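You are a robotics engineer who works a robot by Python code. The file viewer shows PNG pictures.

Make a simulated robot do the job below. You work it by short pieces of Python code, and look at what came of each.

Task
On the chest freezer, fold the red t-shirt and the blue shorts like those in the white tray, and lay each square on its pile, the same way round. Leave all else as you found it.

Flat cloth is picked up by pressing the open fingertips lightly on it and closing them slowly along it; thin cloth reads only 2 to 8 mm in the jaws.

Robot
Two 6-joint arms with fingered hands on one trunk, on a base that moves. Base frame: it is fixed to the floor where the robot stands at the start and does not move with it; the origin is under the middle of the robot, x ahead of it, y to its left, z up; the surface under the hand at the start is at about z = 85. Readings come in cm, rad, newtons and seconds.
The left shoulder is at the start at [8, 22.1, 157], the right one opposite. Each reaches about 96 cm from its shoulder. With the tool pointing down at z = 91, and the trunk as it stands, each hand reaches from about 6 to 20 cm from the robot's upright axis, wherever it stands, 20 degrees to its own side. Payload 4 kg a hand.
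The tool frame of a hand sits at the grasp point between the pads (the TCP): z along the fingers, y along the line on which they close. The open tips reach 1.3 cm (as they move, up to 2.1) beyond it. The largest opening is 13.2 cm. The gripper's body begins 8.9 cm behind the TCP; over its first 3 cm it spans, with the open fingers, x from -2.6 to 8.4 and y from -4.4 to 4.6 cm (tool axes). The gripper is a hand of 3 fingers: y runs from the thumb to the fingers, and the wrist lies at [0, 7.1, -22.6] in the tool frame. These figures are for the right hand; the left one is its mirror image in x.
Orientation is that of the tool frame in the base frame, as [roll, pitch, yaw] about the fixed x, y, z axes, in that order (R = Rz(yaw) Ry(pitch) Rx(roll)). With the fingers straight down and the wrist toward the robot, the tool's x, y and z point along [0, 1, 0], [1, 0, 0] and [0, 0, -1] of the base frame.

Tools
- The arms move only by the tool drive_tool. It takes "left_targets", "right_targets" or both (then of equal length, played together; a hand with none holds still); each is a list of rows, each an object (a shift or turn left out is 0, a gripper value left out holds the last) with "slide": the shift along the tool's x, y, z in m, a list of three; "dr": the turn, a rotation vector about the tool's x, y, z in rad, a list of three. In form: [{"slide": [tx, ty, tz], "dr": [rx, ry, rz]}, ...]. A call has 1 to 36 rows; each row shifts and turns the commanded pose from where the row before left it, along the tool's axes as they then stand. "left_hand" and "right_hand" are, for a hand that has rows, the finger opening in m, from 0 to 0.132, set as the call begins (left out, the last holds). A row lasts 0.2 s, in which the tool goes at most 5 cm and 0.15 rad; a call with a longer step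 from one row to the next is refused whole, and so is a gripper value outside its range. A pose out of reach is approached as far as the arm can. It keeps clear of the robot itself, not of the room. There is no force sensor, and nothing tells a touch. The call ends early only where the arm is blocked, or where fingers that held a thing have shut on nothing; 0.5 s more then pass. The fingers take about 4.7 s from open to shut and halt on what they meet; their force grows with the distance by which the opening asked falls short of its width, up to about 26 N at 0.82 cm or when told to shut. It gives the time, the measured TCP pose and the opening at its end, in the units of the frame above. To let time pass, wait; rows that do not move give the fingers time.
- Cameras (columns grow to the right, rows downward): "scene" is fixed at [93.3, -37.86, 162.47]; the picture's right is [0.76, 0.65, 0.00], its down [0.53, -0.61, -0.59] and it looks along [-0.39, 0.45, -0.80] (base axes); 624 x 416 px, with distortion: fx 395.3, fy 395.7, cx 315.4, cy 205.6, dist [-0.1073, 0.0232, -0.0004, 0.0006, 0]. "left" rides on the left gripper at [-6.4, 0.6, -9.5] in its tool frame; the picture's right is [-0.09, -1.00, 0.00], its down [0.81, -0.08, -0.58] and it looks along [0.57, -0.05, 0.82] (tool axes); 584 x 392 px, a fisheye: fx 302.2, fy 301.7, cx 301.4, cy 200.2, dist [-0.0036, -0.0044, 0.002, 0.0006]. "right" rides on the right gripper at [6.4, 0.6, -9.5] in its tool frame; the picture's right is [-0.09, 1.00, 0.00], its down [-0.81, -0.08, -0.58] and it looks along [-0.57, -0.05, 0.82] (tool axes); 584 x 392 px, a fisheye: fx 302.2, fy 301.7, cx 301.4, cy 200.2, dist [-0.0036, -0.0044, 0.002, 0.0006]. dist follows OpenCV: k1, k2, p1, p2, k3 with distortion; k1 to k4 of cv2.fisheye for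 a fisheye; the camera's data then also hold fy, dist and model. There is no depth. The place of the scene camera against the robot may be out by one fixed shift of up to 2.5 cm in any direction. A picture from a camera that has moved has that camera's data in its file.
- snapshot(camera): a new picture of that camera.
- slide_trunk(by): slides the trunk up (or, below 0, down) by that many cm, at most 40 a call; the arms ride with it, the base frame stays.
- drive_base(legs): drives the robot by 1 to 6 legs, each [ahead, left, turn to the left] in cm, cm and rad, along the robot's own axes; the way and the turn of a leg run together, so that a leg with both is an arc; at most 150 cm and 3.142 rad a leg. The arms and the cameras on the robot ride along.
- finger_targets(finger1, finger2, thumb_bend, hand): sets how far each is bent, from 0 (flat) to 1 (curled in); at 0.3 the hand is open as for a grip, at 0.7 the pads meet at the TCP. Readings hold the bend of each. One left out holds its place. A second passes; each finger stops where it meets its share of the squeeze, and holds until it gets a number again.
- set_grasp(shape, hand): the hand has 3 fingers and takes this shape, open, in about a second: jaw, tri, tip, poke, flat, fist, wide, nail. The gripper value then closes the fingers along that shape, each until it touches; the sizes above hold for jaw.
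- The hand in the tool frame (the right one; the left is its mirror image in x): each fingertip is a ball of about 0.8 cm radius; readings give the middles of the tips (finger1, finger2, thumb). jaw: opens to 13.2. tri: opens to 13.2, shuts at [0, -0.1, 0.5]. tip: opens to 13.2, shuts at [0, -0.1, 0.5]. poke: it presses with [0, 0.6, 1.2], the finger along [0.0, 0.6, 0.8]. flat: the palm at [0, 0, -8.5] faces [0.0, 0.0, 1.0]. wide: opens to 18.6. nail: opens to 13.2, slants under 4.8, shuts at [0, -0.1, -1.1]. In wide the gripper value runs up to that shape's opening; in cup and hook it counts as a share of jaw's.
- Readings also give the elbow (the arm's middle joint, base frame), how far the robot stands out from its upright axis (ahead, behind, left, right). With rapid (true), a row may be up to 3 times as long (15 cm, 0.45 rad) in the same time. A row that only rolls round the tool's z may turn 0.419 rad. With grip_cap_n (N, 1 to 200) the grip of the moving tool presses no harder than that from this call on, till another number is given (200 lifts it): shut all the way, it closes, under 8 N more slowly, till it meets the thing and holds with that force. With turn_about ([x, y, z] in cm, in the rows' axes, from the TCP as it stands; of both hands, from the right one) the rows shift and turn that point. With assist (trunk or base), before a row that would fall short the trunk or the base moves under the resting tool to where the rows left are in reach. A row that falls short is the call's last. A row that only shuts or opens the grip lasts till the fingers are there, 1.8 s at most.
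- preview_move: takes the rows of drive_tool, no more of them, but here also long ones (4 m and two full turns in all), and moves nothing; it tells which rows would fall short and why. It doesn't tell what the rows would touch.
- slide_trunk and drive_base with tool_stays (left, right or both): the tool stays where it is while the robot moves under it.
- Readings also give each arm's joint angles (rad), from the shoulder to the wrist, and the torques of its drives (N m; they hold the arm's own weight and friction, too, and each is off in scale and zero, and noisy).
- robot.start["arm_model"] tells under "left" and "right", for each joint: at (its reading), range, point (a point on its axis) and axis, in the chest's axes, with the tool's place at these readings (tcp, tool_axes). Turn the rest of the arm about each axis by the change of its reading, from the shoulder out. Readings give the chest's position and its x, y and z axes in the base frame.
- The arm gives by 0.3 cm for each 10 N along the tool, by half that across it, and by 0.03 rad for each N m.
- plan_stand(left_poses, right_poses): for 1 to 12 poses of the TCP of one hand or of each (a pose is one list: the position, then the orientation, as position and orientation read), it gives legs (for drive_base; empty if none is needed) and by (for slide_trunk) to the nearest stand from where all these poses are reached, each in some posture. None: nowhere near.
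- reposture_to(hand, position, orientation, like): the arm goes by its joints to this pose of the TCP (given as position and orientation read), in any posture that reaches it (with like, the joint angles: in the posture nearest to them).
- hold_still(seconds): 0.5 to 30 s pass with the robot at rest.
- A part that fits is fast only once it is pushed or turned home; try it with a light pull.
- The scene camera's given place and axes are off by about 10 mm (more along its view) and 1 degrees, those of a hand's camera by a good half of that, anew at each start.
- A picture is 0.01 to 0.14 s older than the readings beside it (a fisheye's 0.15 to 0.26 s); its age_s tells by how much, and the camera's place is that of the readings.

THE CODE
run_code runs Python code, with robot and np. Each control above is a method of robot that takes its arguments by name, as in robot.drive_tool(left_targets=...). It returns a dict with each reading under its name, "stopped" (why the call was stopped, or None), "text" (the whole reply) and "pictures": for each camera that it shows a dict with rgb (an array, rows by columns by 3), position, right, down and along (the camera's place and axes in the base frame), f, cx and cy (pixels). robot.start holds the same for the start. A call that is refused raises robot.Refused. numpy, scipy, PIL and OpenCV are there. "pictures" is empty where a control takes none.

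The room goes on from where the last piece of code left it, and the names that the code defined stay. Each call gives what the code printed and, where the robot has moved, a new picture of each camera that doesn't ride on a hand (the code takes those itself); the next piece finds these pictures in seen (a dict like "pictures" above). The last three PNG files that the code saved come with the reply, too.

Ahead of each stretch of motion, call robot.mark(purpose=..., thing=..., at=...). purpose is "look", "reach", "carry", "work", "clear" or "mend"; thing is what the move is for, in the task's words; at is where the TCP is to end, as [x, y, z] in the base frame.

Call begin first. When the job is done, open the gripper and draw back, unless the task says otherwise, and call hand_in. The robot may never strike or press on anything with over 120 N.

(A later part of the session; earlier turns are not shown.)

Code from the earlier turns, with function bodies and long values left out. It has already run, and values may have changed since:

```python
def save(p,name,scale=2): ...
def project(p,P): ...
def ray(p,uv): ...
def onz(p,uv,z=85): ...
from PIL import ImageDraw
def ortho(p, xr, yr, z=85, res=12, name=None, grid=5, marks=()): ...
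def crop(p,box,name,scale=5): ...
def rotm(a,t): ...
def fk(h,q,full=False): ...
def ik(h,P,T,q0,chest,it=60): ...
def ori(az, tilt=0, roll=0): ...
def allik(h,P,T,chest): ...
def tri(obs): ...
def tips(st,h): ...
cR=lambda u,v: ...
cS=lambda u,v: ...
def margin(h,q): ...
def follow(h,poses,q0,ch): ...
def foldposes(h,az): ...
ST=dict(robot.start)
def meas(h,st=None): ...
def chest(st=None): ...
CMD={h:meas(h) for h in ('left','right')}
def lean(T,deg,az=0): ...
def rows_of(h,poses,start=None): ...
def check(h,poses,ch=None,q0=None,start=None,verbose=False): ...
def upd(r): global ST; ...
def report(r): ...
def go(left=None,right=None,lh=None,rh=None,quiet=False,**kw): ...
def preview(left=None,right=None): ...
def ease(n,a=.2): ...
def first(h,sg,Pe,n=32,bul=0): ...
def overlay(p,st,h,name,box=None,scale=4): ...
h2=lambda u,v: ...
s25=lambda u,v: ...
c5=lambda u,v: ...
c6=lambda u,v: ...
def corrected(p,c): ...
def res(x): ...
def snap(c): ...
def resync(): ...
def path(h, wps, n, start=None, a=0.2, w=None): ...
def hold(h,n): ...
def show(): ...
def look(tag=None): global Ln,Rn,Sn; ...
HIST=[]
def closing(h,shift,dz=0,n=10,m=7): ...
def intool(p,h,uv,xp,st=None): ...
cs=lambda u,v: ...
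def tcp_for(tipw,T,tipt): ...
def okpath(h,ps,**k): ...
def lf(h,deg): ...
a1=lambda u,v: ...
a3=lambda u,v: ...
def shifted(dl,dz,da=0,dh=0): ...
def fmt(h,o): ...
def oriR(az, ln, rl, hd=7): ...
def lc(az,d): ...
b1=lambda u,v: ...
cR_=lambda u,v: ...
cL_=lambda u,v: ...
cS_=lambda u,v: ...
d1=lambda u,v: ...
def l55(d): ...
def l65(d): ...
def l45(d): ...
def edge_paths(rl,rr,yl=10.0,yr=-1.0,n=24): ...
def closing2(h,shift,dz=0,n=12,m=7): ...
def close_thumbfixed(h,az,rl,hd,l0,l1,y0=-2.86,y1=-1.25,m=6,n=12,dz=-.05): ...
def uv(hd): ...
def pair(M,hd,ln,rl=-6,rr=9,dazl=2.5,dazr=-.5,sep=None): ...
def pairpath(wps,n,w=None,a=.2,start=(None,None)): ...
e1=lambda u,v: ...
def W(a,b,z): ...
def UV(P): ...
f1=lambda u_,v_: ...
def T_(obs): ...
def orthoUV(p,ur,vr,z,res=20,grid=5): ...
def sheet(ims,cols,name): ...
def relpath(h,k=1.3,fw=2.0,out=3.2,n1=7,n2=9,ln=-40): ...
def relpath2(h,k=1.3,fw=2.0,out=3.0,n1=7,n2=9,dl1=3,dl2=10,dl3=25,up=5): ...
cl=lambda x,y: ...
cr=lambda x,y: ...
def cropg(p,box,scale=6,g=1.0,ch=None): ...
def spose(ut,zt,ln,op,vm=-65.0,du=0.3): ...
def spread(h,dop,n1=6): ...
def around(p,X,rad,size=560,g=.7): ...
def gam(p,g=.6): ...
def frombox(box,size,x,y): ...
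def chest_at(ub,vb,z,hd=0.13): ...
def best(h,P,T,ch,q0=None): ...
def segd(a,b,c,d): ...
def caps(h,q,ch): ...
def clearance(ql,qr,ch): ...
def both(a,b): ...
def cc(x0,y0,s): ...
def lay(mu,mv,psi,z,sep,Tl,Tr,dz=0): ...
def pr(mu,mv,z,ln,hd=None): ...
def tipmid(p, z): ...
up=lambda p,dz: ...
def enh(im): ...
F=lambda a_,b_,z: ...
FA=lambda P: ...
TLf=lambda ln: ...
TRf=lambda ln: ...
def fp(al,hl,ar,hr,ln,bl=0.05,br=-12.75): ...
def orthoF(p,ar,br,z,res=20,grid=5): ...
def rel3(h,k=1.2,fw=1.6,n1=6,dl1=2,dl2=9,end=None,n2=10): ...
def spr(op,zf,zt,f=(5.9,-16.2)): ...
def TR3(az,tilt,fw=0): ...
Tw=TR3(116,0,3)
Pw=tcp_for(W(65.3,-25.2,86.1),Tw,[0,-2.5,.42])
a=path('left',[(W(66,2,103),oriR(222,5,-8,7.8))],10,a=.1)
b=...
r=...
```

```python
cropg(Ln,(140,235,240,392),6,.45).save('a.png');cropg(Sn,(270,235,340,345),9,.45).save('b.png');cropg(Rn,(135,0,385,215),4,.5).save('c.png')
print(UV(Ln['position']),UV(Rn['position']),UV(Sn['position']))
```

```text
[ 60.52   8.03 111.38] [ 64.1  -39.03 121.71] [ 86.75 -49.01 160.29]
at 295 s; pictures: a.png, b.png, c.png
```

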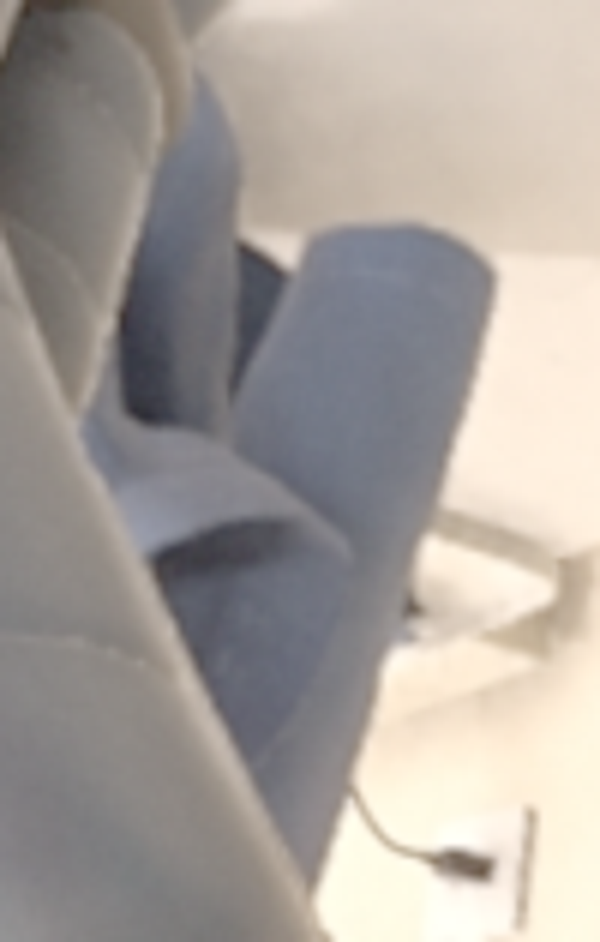

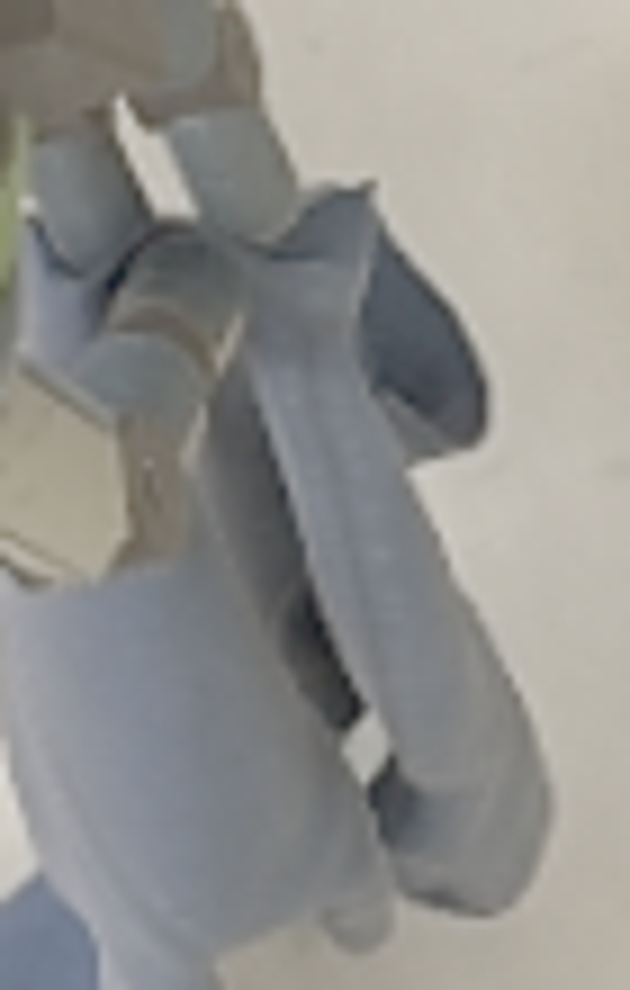

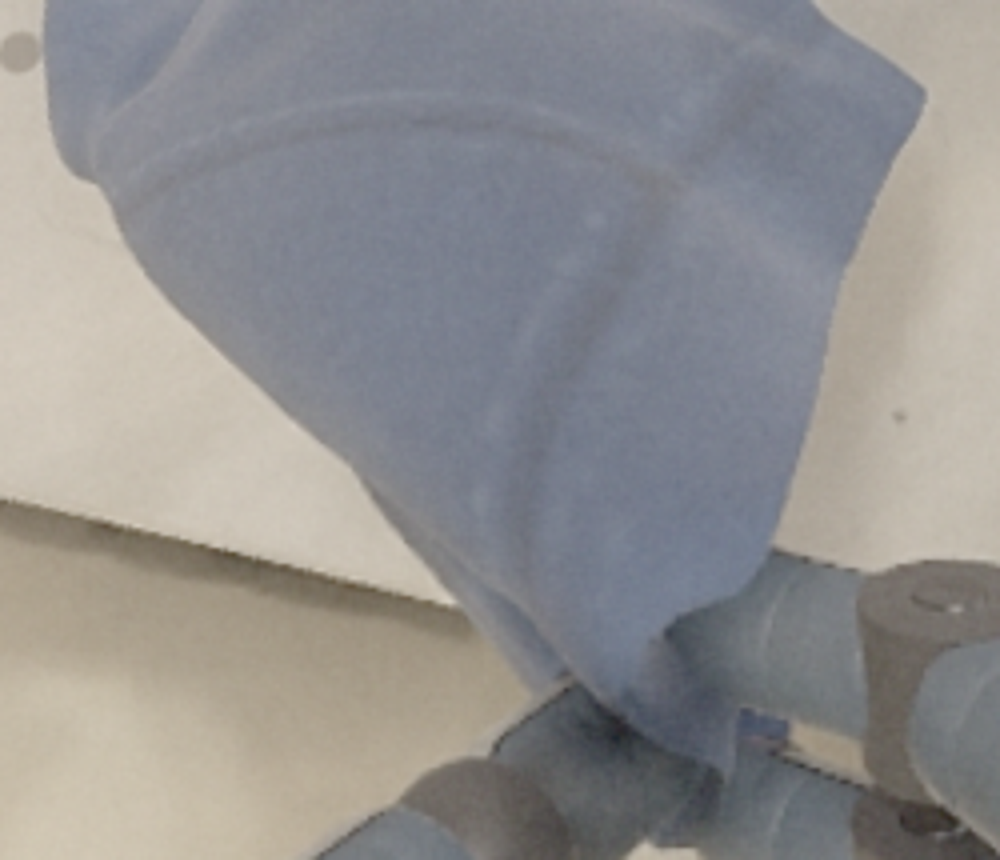

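```python
l_=cc(140,235,6);s_=cc(270,235,9);r_=cc(135,0,4)
for n,obs in [('A corner',[(Ln,l_(350,555)),(Sn,s_(485,425))]),('A band bottom',[(Ln,l_(225,440)),(Sn,s_(410,468))]),('B hem',[(Ln,l_(494,275)),(Sn,s_(550,830))]),('B hem2',[(Ln,l_(312,238)),(Sn,s_(375,800))])]:
    X,e=tri(obs);print(n,UV(X),e)
for n,xy in [('centre waist',(840,275)),('band corner',(925,97)),('junction',(680,188)),('crotch',(120,220))]:
    d=ray(Rn,r_(*xy))[0];out=[]
    for t in np.arange(8,30,.1):
        X=Rn['position']+d*t;out.append((np.linalg.norm(X-CMD['right'][0]),X))
    want={'centre waist':8.0,'band corner':12,'junction':8.3,'crotch':16.5}[n]
    print(n,[np.round(UV(X),1).tolist() for (dd,X),(d2,_) in zip(out[:-1],out[1:]) if (dd-want)*(d2-want)<=0])
```

```text
A corner [ 71.71 -24.47  99.23] [1.9, 1.3]
A band bottom [ 69.77 -25.44  97.28] [4.5, 3.1]
B hem [ 75.16 -27.62  89.93] [0.2, 0.1]
B hem2 [ 71.45 -29.18  89.98] [2.8, 2.3]
centre waist [[66.6, -28.1, 108.4]]
band corner [[63.8, -26.9, 105.7]]
junction [[66.9, -30.4, 107.3]]
crotch [[73.6, -35.7, 99.6]]
at 295 s; pictures: none, as the robot has not moved
```

```python
ch7=shifted(0,7)
Tr=oriR(195,22,18,7.8);Pr=W(68,-34,121)
Tl=oriR(190,0,-50,7.8);Pl=W(64,-17,111)
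for h,P,T in (('right',Pr,Tr),('left',Pl,Tl),('left',W(64,-27,105),Tl)):
    print(h,best(h,P,T,ch7))
print(clearance(best('left',W(64,-27,105),Tl,ch7)[0],best('right',Pr,Tr,ch7)[0],ch7))
# two-hand hang and lay-down keys
KEY=[('hang',(W(51,-29,113),oriR(232,12,-25,7.8)),(W(63,-42,113),oriR(112,18,15,7.8))),
('half',(W(52,-20,100),oriR(242,8,-28,7.8)),(W(68,-29,100),oriR(112,14,2,7.8))),
('end',(W(52,-12,87.5),oriR(252,5,-30,7.8)),(W(70,-15,87.5),oriR(112,12,0,7.8)))]
for n,l_,r_ in KEY:
    ql,el,ml=best('left',*l_,ch7);qr,er,mr=best('right',*r_,ch7)
    print('  %-5s L e%.2f m%.2f j%d  R e%.2f m%.2f j%d'%(n,el,ml[0],ml[1]+1,er,mr[0],mr[1]+1),clearance(ql,qr,ch7))
```

```text
right (array([-0.45,  0.23,  0.  ,  2.13, -0.19, -1.25, -2.7 ]), np.float64(9.066423078083867e-06), (np.float64(0.18218949091818537), 3))
left (array([ 0.33,  0.12,  0.  ,  1.87,  0.86, -1.39, -2.98]), np.float64(5.047075037884002e-05), (np.float64(0.02113949151317618), 6))
left (array([ 0.09,  0.03,  0.  ,  1.8 ,  0.77, -1.11, -2.94]), np.float64(1.7994942383598004e-05), (np.float64(0.06524505859375251), 6))
(np.float64(11.9), 'body', 'tips')
  hang  L e0.00 m-0.14 j4  R e0.00 m0.04 j6 (np.float64(9.2), 'wrist', 'fore')
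  half  L e0.00 m0.14 j4  R e0.00 m0.22 j6 (np.float64(5.3), 'wrist', 'fore')
  end   L e0.00 m0.55 j4  R e0.25 m0.15 j4 (np.float64(3.2), 'fore', 'fore')
at 295 s; pictures: none, as the robot has not moved
```

```python
robot.mark(purpose='mend',thing='blue shorts (take the other waist corner)',at=list(map(float,Pl)))
r=robot.slide_trunk(by=7);upd(r);print(r['stopped'],ST['chest position']);resync()
Tl=oriR(200,0,-48,7.8);Pl=W(63,-17,112)
b=path('right',[(Pr,Tr)],16);a=path('left',[(Pl,Tl)],16)
if both(a,b):
    r=go(a,b,4.4,None);show()
    r=robot.hold_still(seconds=0.8);upd(r)
look();cropg(Sn,(180,200,370,416),5,.55).save('a.png')
```

```text
None [15.07, -33.29, 151.96]
left n 16 maxerr 0.000 margin 0.17 j7 row0 step 1.5cm 0.061rad dq 0.06 qend [ 0.31  0.11  0.    1.96  0.7  -1.46 -2.78]
right n 16 maxerr 0.000 margin 0.12 j6 row0 step 0.3cm 0.082rad dq 0.07 qend [-0.45  0.23  0.    2.13 -0.19 -1.24 -2.7 ]
clearance (np.float64(16.4), 'tips', 'tips')
t 300.6 stopped None
  left [ 64.77  -8.32 112.03] err [ 0.05 -0.03  0.03] rot 0.006 open 4.39
  right [ 72.05 -24.48 121.07] err [ 0.06 -0.02  0.07] rot 0.002 open 0.0
left [[-1.12, 3.03, 0.51], [1.26, 2.99, 0.54], [0.04, -3.12, 0.49]] [0.57, 0.57, 0.57] [0.38, 9.28, -0.7, 8.96, 0.54, 0.32, 0.07] tipz [111.36 113.06 111.23]
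right [[1.25, 0.65, 0.49], [-1.21, 0.34, 0.59], [0.03, -0.84, 0.41]] [0.71, 0.71, 0.7] [1.03, 9.17, -1.3, 7.41, 0.0, 1.04, 0.09] tipz [120.06 120.73 121.03]
at 303 s; pictures: scene, left.png, right.png, a.png
```

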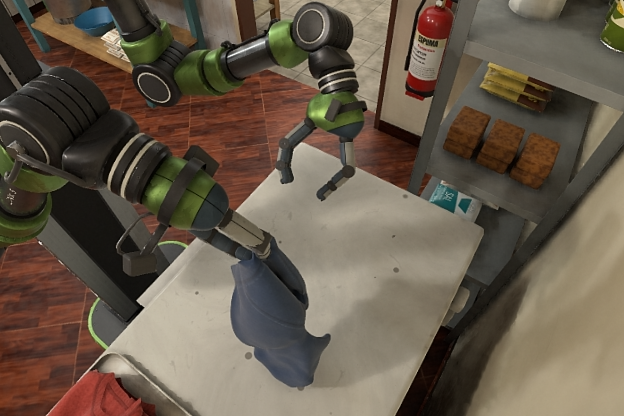

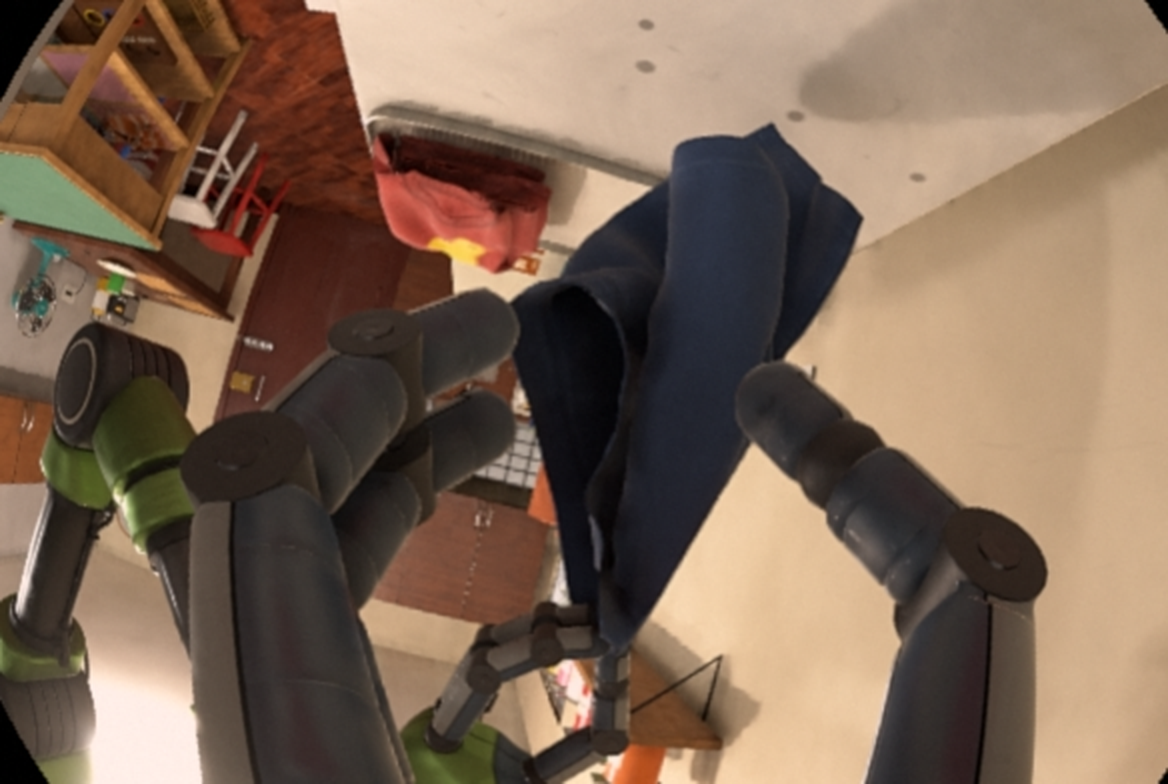

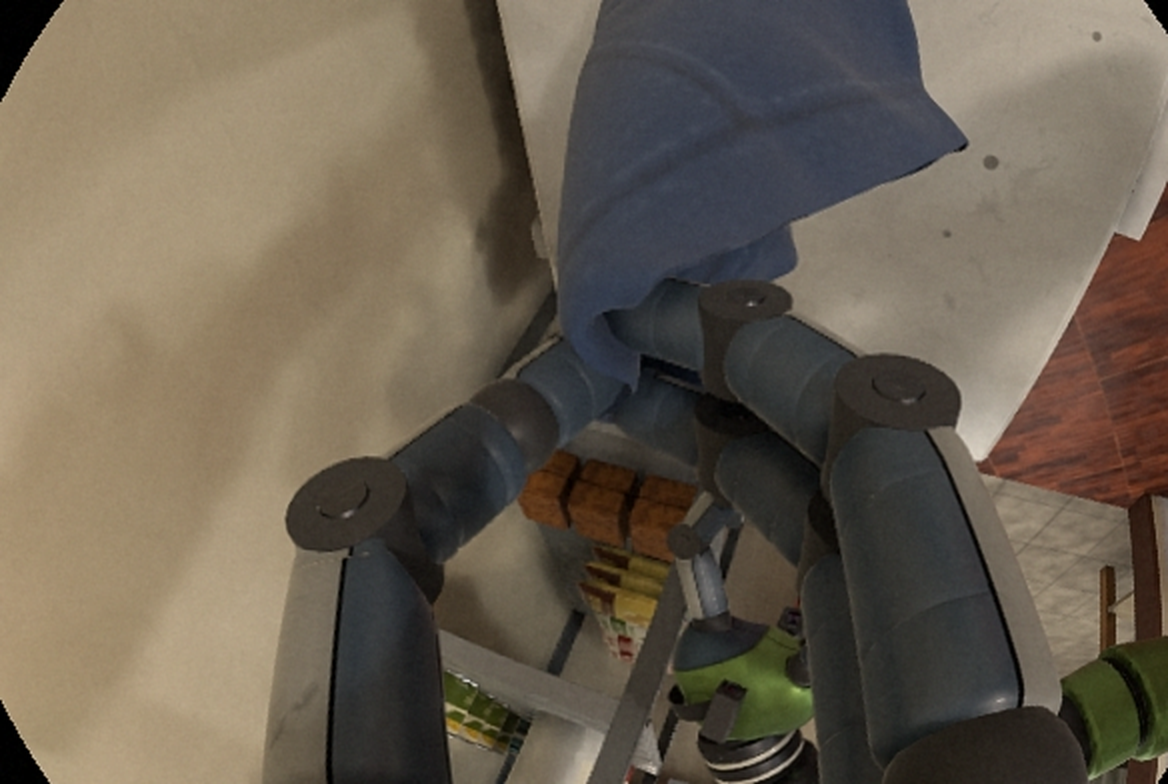

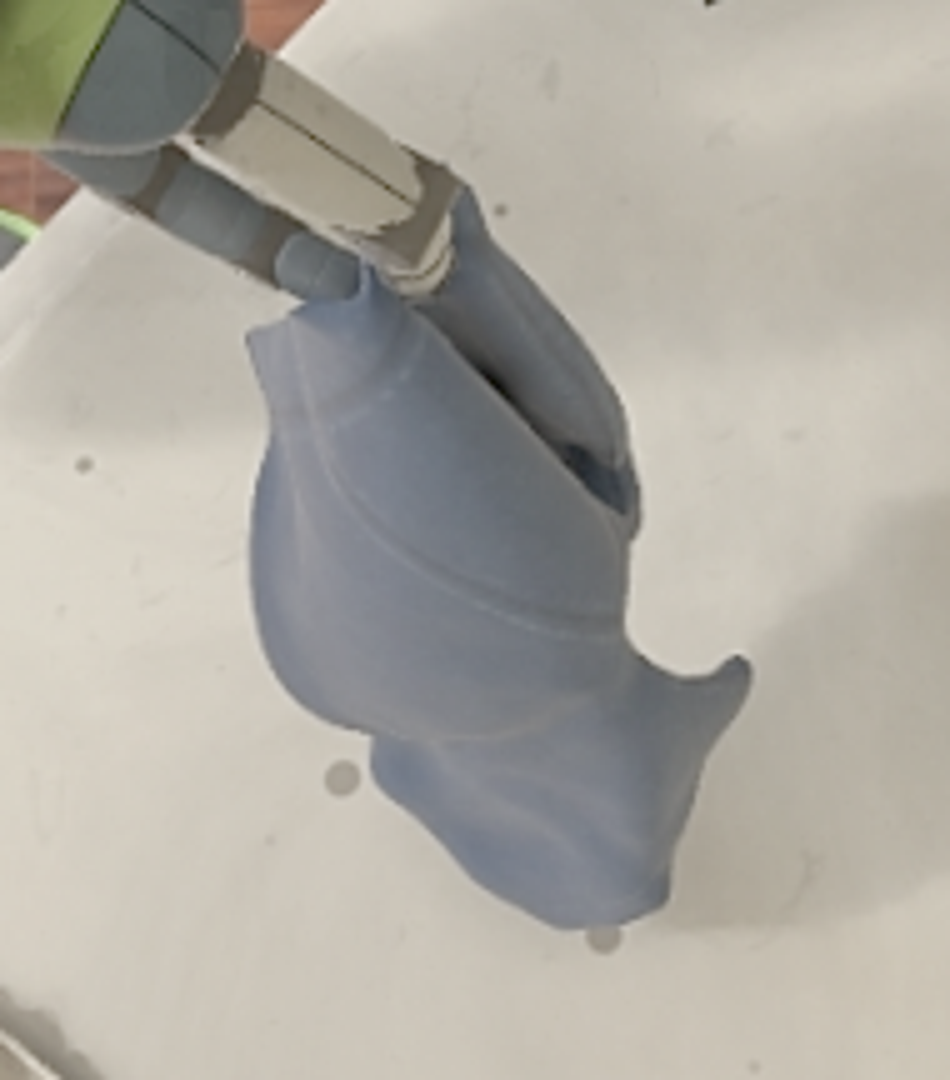

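```python
cropg(Ln,(240,100,360,335),5,.35).save('a.png');cropg(Rn,(300,0,500,170),5,.45).save('b.png')
print(UV(Ln['position']),UV(Rn['position']))
```

```text
[ 60.5   -5.91 113.83] [ 64.75 -43.11 128.32]
at 303 s; pictures: a.png, b.png
```

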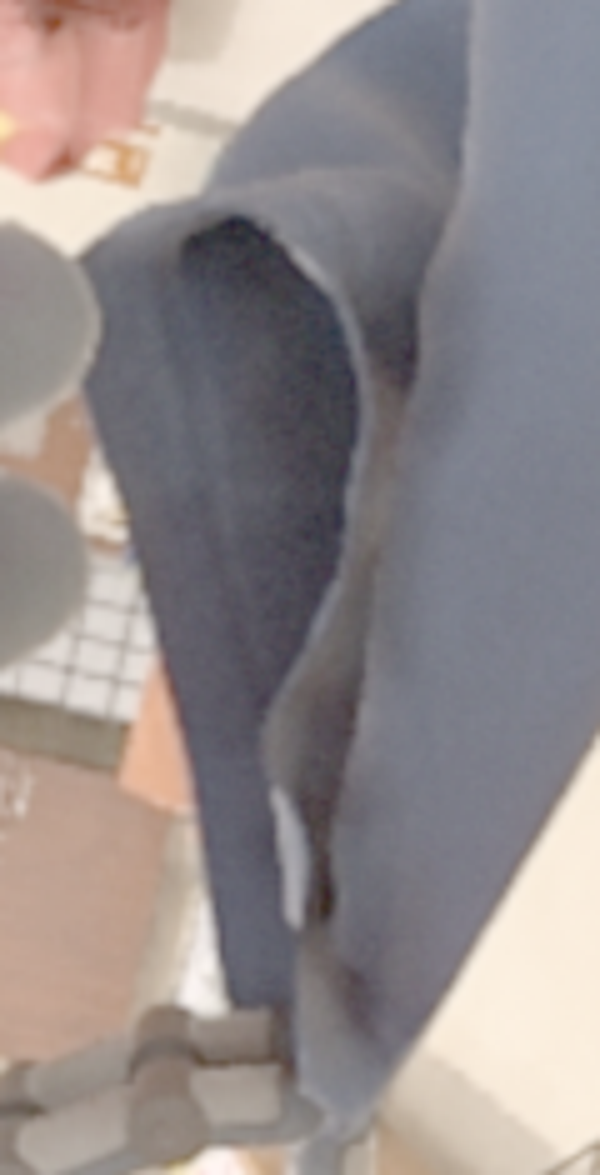

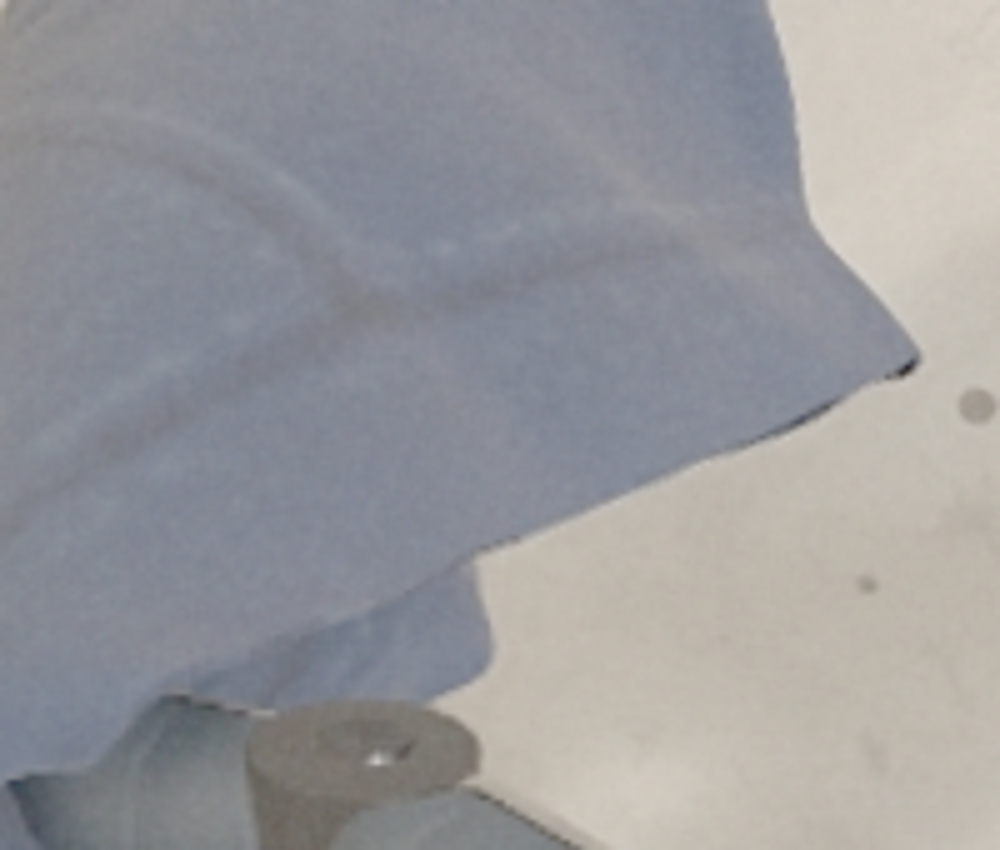

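```python
l_=cc(240,100,5);r_=cc(300,0,5);s_=cc(180,200,5)
X,e=tri([(Rn,r_(920,355)),(Sn,s_(248,332))]);print('tip',UV(X),e,(project(Ln,X)-[240,100])*5)
for xy in [(200,208),(240,215),(85,265),(95,380),(300,255)]:
    X,e=tri([(Rn,r_(920,355)),(Ln,l_(*xy))]);print(xy,UV(X),e)
X,e=tri([(Rn,r_(808,218)),(Sn,s_(272,425))]);print('band bottom',UV(X),e,(project(Ln,X)-[240,100])*5)
X,e=tri([(Rn,r_(480,552)),(Sn,s_(290,312))]);print('centre',UV(X),e,(project(Ln,X)-[240,100])*5)
X,e=tri([(Rn,r_(492,665)),(Ln,h2(675,147))]);print('B hem',UV(X),e)
for xy in [(360,400),(340,570),(268,740),(420,320),(380,560)]:
    d=ray(Ln,l_(*xy))[0];print(xy,[np.round(UV(Ln['position']+d*t),1).tolist() for t in (24,27,30)])
```

```text
tip [ 59.43 -33.09 105.35] [3.2, 1.6] [ 42.63 199.64]
(200, 208) [ 60.9  -33.11 104.95] [17.3, 15.0]
(240, 215) [ 61.28 -33.05 104.97] [21.9, 19.1]
(85, 265) [ 60.13 -33.74 106.24] [4.7, 3.8]
(95, 380) [ 60.74 -34.57 108.21] [7.5, 5.4]
(300, 255) [ 61.98 -33.12 105.5 ] [29.8, 25.4]
band bottom [ 61.59 -34.75 104.44] [1.4, 0.8] [155.37 210.7 ]
centre [ 65.49 -35.23 116.64] [1.6, 0.6] [198.65 856.27]
B hem [ 65.04 -23.02 102.2 ] [8.1, 13.0]
(360, 400) [[65.2, -28.8, 108.5], [65.8, -31.7, 107.8], [66.4, -34.5, 107.1]]
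(340, 570) [[65.6, -29.2, 111.1], [66.2, -32.1, 110.8], [66.9, -35.0, 110.5]]
(268, 740) [[65.1, -29.5, 114.0], [65.7, -32.4, 114.0], [66.3, -35.3, 114.1]]
(420, 320) [[65.8, -28.3, 107.1], [66.4, -31.1, 106.2], [67.1, -33.9, 105.4]]
(380, 560) [[66.2, -29.0, 110.8], [66.9, -31.9, 110.5], [67.6, -34.8, 110.1]]
at 303 s; pictures: none, as the robot has not moved
```

```python
def Tzy(z,y):
    z=W(*z);z=z/np.linalg.norm(z);y=W(*y);y=y-z*(y@z);y/=np.linalg.norm(y);return np.c_[np.cross(y,z),y,z]
G=W(61.7,-34.4,106.7)
for zz,yy in [((.55,-.65,-.52),(-.72,-.69,.1)),((.62,-.62,-.48),(-.65,-.76,.14)),((.5,-.6,-.62),(-.7,-.7,.1))]:
    Tg=Tzy(zz,yy);print(best('left',G-Tg[:,2]*.5,Tg,chest()),best('left',G-Tg[:,2]*6.5,Tg,chest())[2])
Tg=Tzy((.55,-.65,-.52),(-.72,-.69,.1));Pg=G-Tg[:,2]*.5
a=path('left',[(Pg-Tg[:,2]*6.5,Tg)],10)
if both(a,[CMD['right']]*10):
    robot.mark(purpose='mend',thing='blue shorts (take the other waist corner)',at=list(map(float,Pg)))
    r=go(a,None,2.8);look();cropg(Ln,(200,60,440,330),4,.4).save('a.png')
    print('G in left 2x',project(Ln,G)*2,(project(Ln,G)-[200,60])*4)
```

```text
(array([-0.4 , -0.26,  0.  ,  2.08, -0.43, -0.8 , -1.4 ]), np.float64(2.7593000856416145e-06), (np.float64(0.23860971890289617), 3)) (np.float64(0.06149371413237148), 3)
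(array([-0.45, -0.28,  0.  ,  2.07, -0.57, -0.84, -1.16]), np.float64(0.00010426415491918312), (np.float64(0.24560196330594097), 3)) (np.float64(0.0664748407201241), 3)
(array([-0.42, -0.2 ,  0.  ,  2.1 , -0.42, -0.98, -1.48]), np.float64(0.00018993966986370322), (np.float64(0.2167054005480491), 3)) (np.float64(0.031072008526610073), 3)
left n 10 maxerr 0.000 margin 0.05 j4 row8 step 1.7cm 0.084rad dq 0.24 qend [-0.29 -0.38  0.    2.27 -0.28 -0.83 -1.56]
right n 10 maxerr 0.000 margin 0.18 j4 row0 step 0.0cm 0.000rad dq 0.00 qend [-0.45  0.23  0.    2.13 -0.19 -1.25 -2.7 ]
clearance (np.float64(11.4), 'body', 'knuckles')
t 305.4 stopped None
  left [ 61.42 -21.79 110.4 ] err [ 0.06 -0.08  0.05] rot 0.005 open 2.81
  right [ 72.04 -24.57 121.1 ] err [ 0.05 -0.11  0.1 ] rot 0.001 open 0.0
G in left 2x [617.33 265.08] [434.65 290.16]
at 305 s; pictures: scene, left.png, right.png, a.png
```

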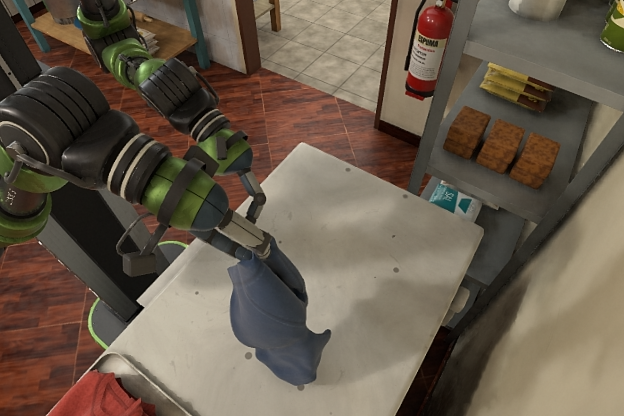

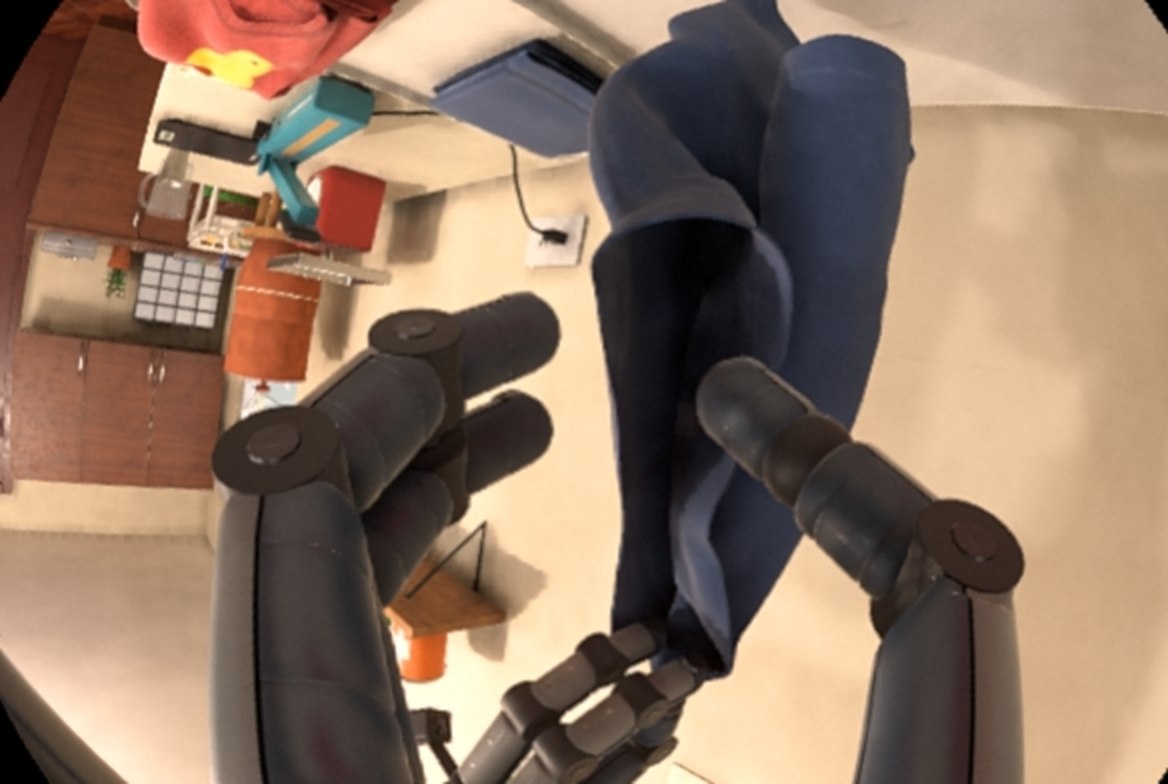

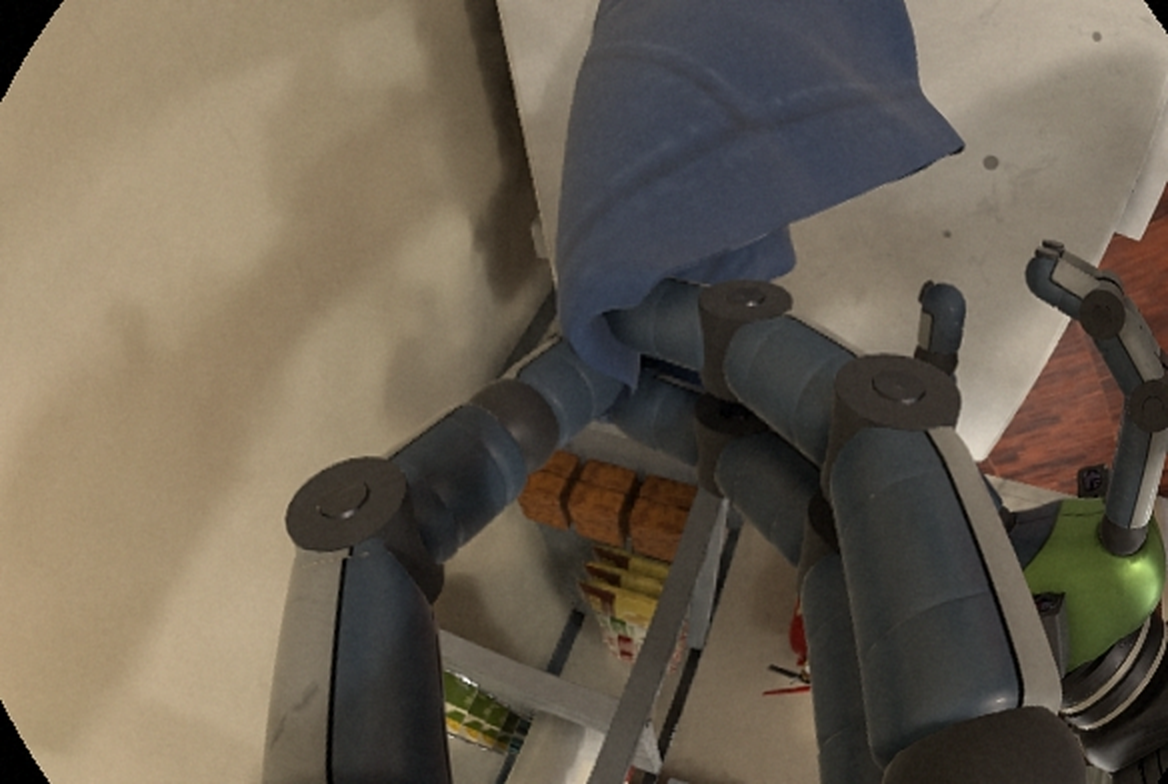

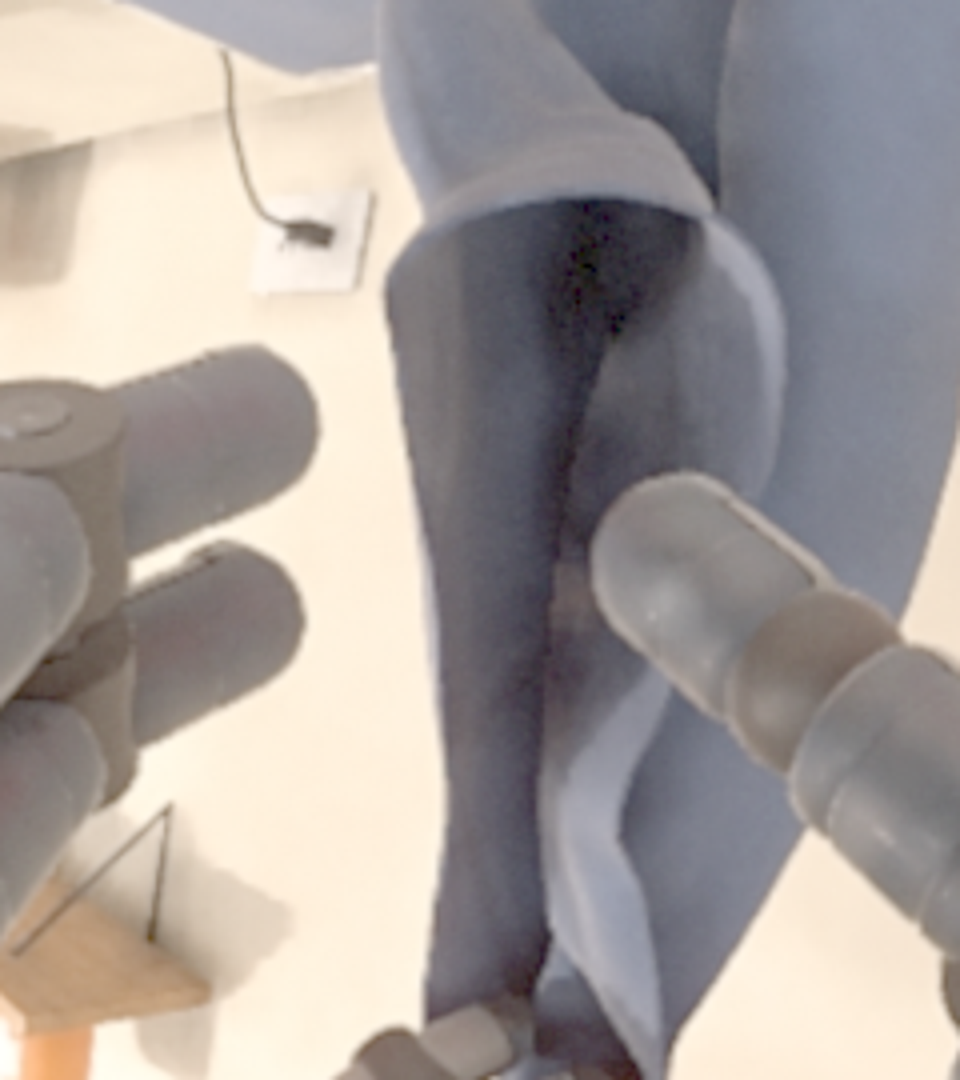

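```python
L1=HIST[-2][1];l1=cc(240,100,5);l2=cc(200,60,4)
P,T=meas('left');tool=lambda X:np.round(T.T@(X-P),1)
X,e=tri([(Rn,h2(963,148)),(Ln,l2(388,280))]);print('tip',UV(X),tool(X),e)
def curve_match(c2,c1):
    c1=np.array(c1,float);t=np.linspace(0,len(c1)-1,200);C=np.c_[np.interp(t,range(len(c1)),c1[:,0]),np.interp(t,range(len(c1)),c1[:,1])]
    for xy in c2:
        res=[tri([(Ln,l2(*xy)),(L1,l1(*q))]) for q in C];i=int(np.argmin([sum(e) for X,e in res]))
        print(xy,np.round(C[i]),UV(res[i][0]),tool(res[i][0]),res[i][1])
curve_match([(480,210),(590,198),(710,215),(755,280),(770,380),(760,490),(660,680),(570,790)],[(175,245),(200,218),(240,213),(290,245),(335,300),(360,400),(350,490),(340,570),(300,670),(268,740),(285,900)])
print('B leg edge');curve_match([(722,100),(720,190),(790,400)],[(470,0),(468,100),(460,200),(425,280),(410,420),(380,560),(360,720)])
```

```text
tip [ 60.06 -33.76 106.96] [-0.8  0.8  5.5] [0.1, 0.2]
(480, 210) [318. 279.] [ 65.44 -37.2  104.13] [ 0.2 -1.  12.2] [0.2, 0.1]
(590, 198) [268. 231.] [ 63.69 -33.42 104.63] [-1.3 -2.3  8.5] [0.0, 0.0]
(710, 215) [241. 213.] [ 62.83 -30.73 105.28] [-2.  -3.5  5.9] [1.1, 0.7]
(755, 280) [186. 233.] [ 61.93 -29.41 106.38] [-1.8 -3.6  4. ] [0.0, 0.0]
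(770, 380) [344. 337.] [ 65.08 -30.6  107.04] [ 0.4 -5.   6.2] [0.1, 0.0]
(760, 490) [356. 434.] [ 65.7  -30.77 108.61] [ 2.1 -5.2  5.8] [0.3, 0.2]
(660, 680) [316. 629.] [ 66.07 -32.12 111.89] [ 5.5 -4.2  5.2] [0.3, 0.3]
(570, 790) [268. 740.] [ 65.89 -33.29 114.03] [ 7.6 -3.   4.7] [0.1, 0.0]
B leg edge
(722, 100) [465. 136.] [ 67.07 -33.33 101.51] [-2.5 -5.1 11.9] [0.0, 0.0]
(720, 190) [454. 214.] [ 67.14 -33.17 103.27] [-1.  -5.1 10.9] [0.0, 0.0]
(790, 400) [416. 362.] [ 66.49 -30.9  107.06] [ 1.2 -5.8  7.1] [0.2, 0.2]
at 305 s; pictures: none, as the robot has not moved
```

```python
P,T=CMD['left']
Tg=T@rotm([0,0,1],np.radians(72));G=P+T@np.array([-1.8,-2.3,7.4]);Pg=G-Tg[:,2]*.5
a=path('left',[(Pg-Tg[:,2]*5.0,Tg)],12)+[]
a+=path('left',[(Pg,Tg)],6,start=a[-1])
if both(a,[CMD['right']]*18):
    robot.mark(purpose='mend',thing='blue shorts (take the other waist corner)',at=list(map(float,Pg)))
    r=go(a);look();cropg(Ln,(200,60,440,330),4,.4).save('a.png')
```

```text
left n 18 maxerr 1.377 margin 0.00 j7 row6 step 1.0cm 0.131rad dq 0.43 qend [ 0.08 -0.18  0.    1.84  1.61 -0.66 -3.  ]
right n 18 maxerr 0.000 margin 0.19 j4 row0 step 0.0cm 0.000rad dq 0.00 qend [-0.45  0.24  0.    2.13 -0.19 -1.24 -2.7 ]
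clearance (np.float64(4.6), 'tips', 'tips')
at 305 s; pictures: none, as the robot has not moved
```

```python
look()
```

```text
at 305 s; pictures: left.png, right.png
```

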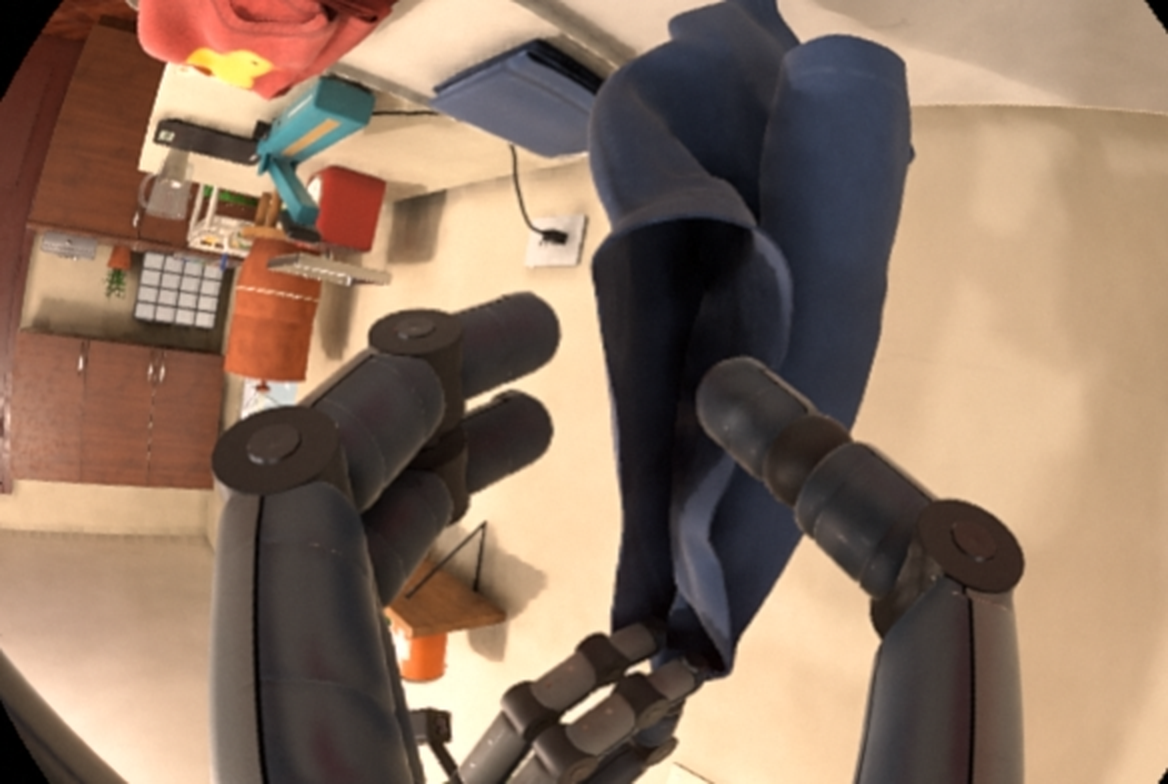

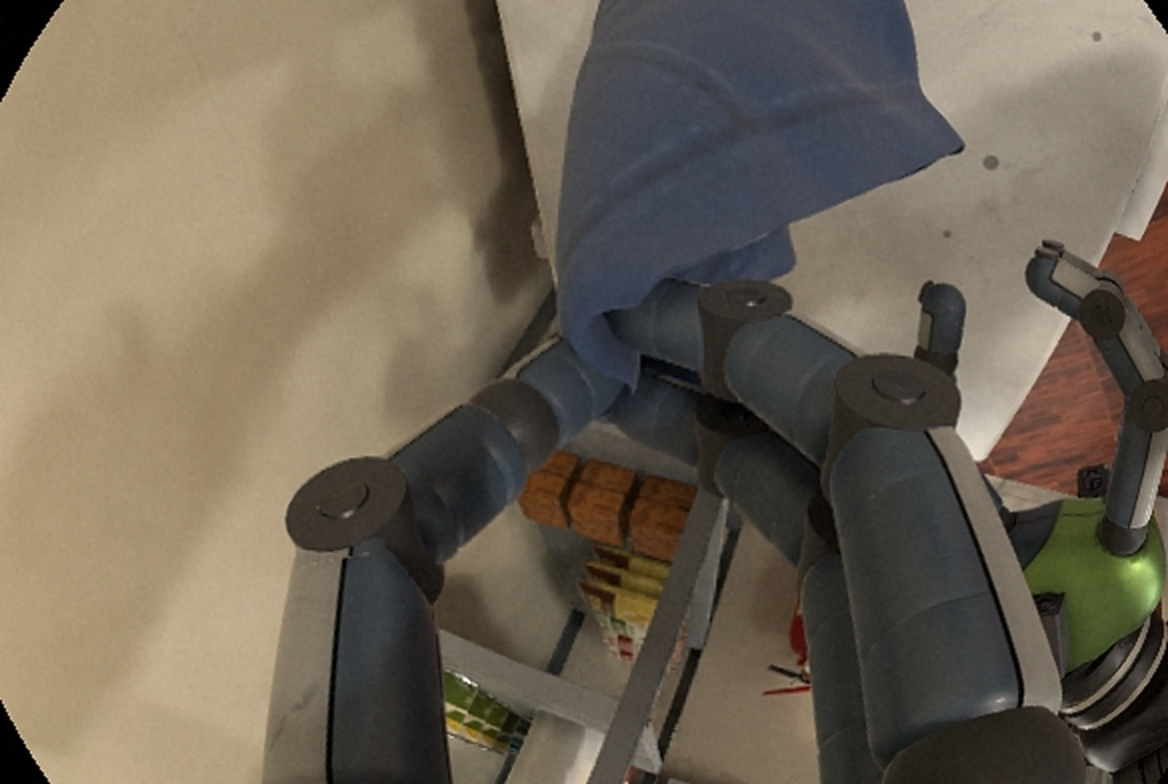

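```python
save(Sn,'scene.png')
print({k:(np.round(v,2) if not isinstance(v,(str,dict,type(None))) else '') for k,v in ST.items() if k not in('text','pictures')})
```

```text
{'stopped': '', 'clock': np.float64(305.4), 'left_position': array([ 61.42, -21.79, 110.4 ]), 'left_orientation': array([ 2.95, -1.01, -0.5 ]), 'left_opening': np.float64(2.81), 'left_shape': '', 'left_bend': array([0.62, 0.61, 0.62]), 'left_fingertips': array([[-1.18,  2.14,  0.55],
       [ 1.21,  2.27,  0.51],
       [-0.02, -2.34,  0.33]]), 'left_joint angles': array([-0.3 , -0.38,  0.  ,  2.28, -0.3 , -0.84, -1.54]), 'left_joint torques': array([ 0.2 ,  2.51, -0.67,  8.87, -0.06,  0.72,  0.07]), 'left_elbow': array([  9.4,  -8.7, 115.8]), 'right_position': array([ 72.04, -24.57, 121.1 ]), 'right_orientation': array([-2.72,  0.27, -1.31]), 'right_opening': np.float64(0.0), 'right_shape': '', 'right_bend': array([0.71, 0.71, 0.7 ]), 'right_fingertips': array([[ 1.25,  0.65,  0.49],
       [-1.21,  0.34,  0.59],
       [ 0.03, -0.84,  0.41]]), 'right_joint angles': array([-0.45,  0.23,  0.  ,  2.14, -0.18, -1.25, -2.7 ]), 'right_joint torques': array([ 0.56, 10.59, -1.44,  7.96, -0.14,  1.04,  0.18]), 'right_elbow': array([ 35.7, -47.6, 116.3]), 'trunk travel left (down, up)': array([-77.2,   6.8]), 'robot x, y, heading': array([ 14.55, -33.23,   0.13]), 'stands out': array([62., 29., 32., 32.]), 'chest position': array([ 14.96, -33.37, 151.94]), 'chest axes': array([[ 0.99,  0.13, -0.  ],
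       [-0.13,  0.99, -0.  ],
       [ 0.  ,  0.  ,  1.  ]]), 'arm_model': '', "left joints allow a turn about the tool's z of": array([ 0.52, -5.24]), "right joints allow a turn about the tool's z of": array([ 1.22, -0.18]), 'stopped in row 5 (left hand)': '', 'stopped in leg 1': '', 'stopped in row 5 (right hand)': ''}
at 305 s; pictures: scene.png
```

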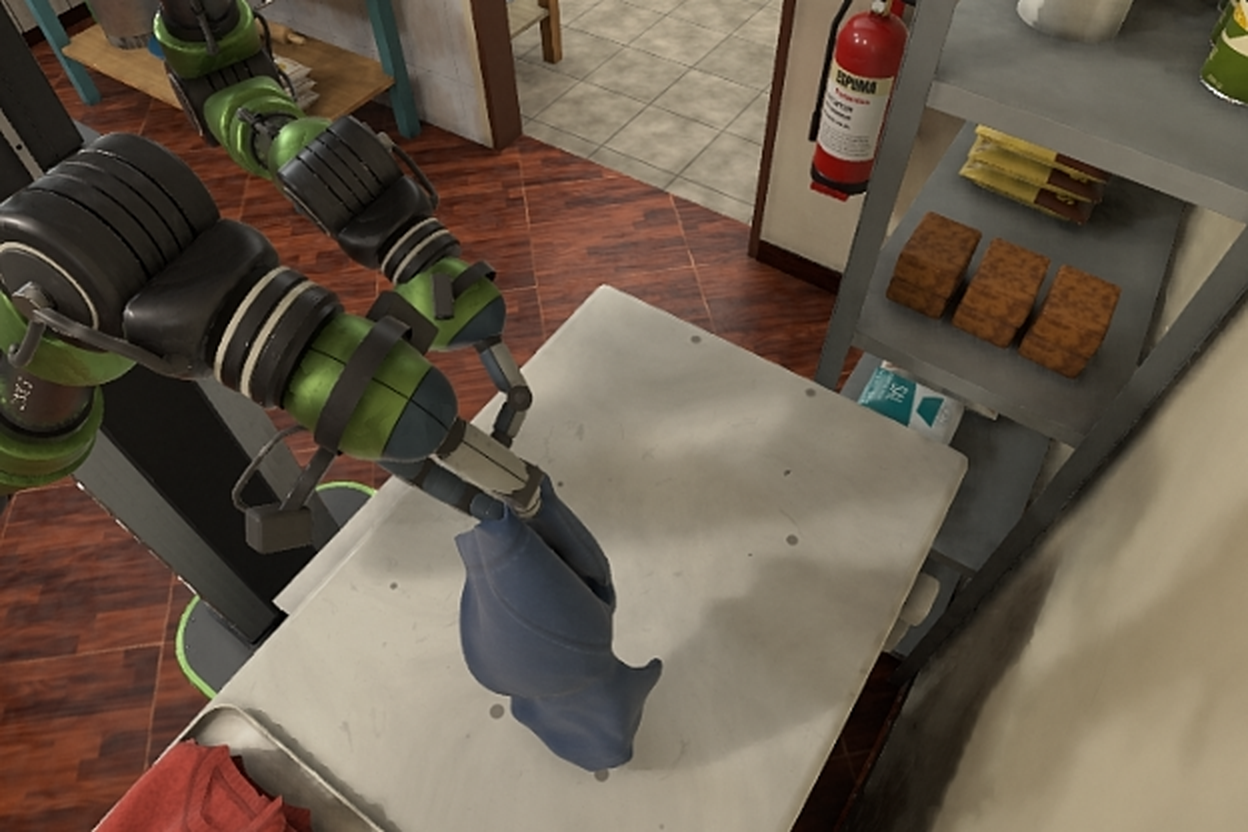

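```python
P,T=meas('left')
pts={'tip':(-.8,.8,5.5),'seam':(-1.8,-2.4,6),'rc':(-2,-3.5,5.9)}
im=cropg(Ln,(270,0,470,350),4,.55);d=ImageDraw.Draw(im)
for k,p in pts.items():
    X=P+T@np.array(p);q=(project(Ln,X)-[270,0])*4;d.ellipse([q[0]-3,q[1]-3,q[0]+3,q[1]+3],outline='red');d.text(q+4,k,fill='yellow');print(k,UV(X))
im.save('a.png')
im=cropg(Rn,(270,0,584,220),4,.7);d=ImageDraw.Draw(im)
for k,p in pts.items():
    X=P+T@np.array(p);q=(project(Rn,X)-[270,0])*4;d.ellipse([q[0]-3,q[1]-3,q[0]+3,q[1]+3],outline='red');d.text(q+4,k,fill='yellow')
im.save('b.png')
im=cropg(Sn,(200,220,360,400),6,.7);d=ImageDraw.Draw(im)
for k,p in pts.items():
    X=P+T@np.array(p);q=(project(Sn,X)-[200,220])*6;d.ellipse([q[0]-3,q[1]-3,q[0]+3,q[1]+3],outline='red');d.text(q+4,k,fill='yellow')
im.save('c.png')
print(UV(P),[np.round(UV(T[:,i]),2) for i in range(3)])
for j in robot.start['arm_model']['left']['joints'] if 'joints' in robot.start['arm_model']['left'] else [robot.start['arm_model']['left']]: print(j)
```

```text
tip [ 60.02 -33.79 106.93]
seam [ 62.16 -31.58 105.5 ]
rc [ 62.81 -30.69 105.27]
[ 57.89 -29.92 110.4 ] [array([ 0.43, -0.32,  0.85]), array([-0.72, -0.69,  0.1 ]), array([ 0.55, -0.65, -0.52])]
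{'at': [0.71401, 0.57177, 0.0, 0.86237, -0.46897, -1.95634, -0.77388], 'range': [[-1.8675, 1.8675], [-1.15192, 2.16421], [0.0, 0.0], [0.03491, 2.56563], [-2.86234, 2.86234], [-2.00713, 2.00713], [-3.00197, 3.00197]], 'point': [[7.48, 21.96, 10.41], [7.51, 21.97, 0.05], [12.14, 25.97, -9.39], [25.35, 37.37, -29.36], [33.17, 44.14, -34.59], [50.59, 59.23, -37.69], [46.12, 59.22, -43.08]], 'axis': [[-0.0031, -0.0007, 1.0], [0.6549, -0.7557, 0.0015], [0.0, 0.0, 0.0], [0.6549, -0.7557, 0.0015], [-0.7491, -0.6489, 0.1335], [0.539, -0.7141, -0.4466], [0.6386, 0.0008, 0.7695]], 'slides': [False, False, False, False, False, False, False], 'tcp': [43.64, 59.22, -60.29], 'tool_axes': [[-0.0017, 1.0, 0.0004], [1.0, 0.0017, 0.0055], [0.0055, 0.0004, -1.0]]}
at 305 s; pictures: a.png, b.png, c.png
```

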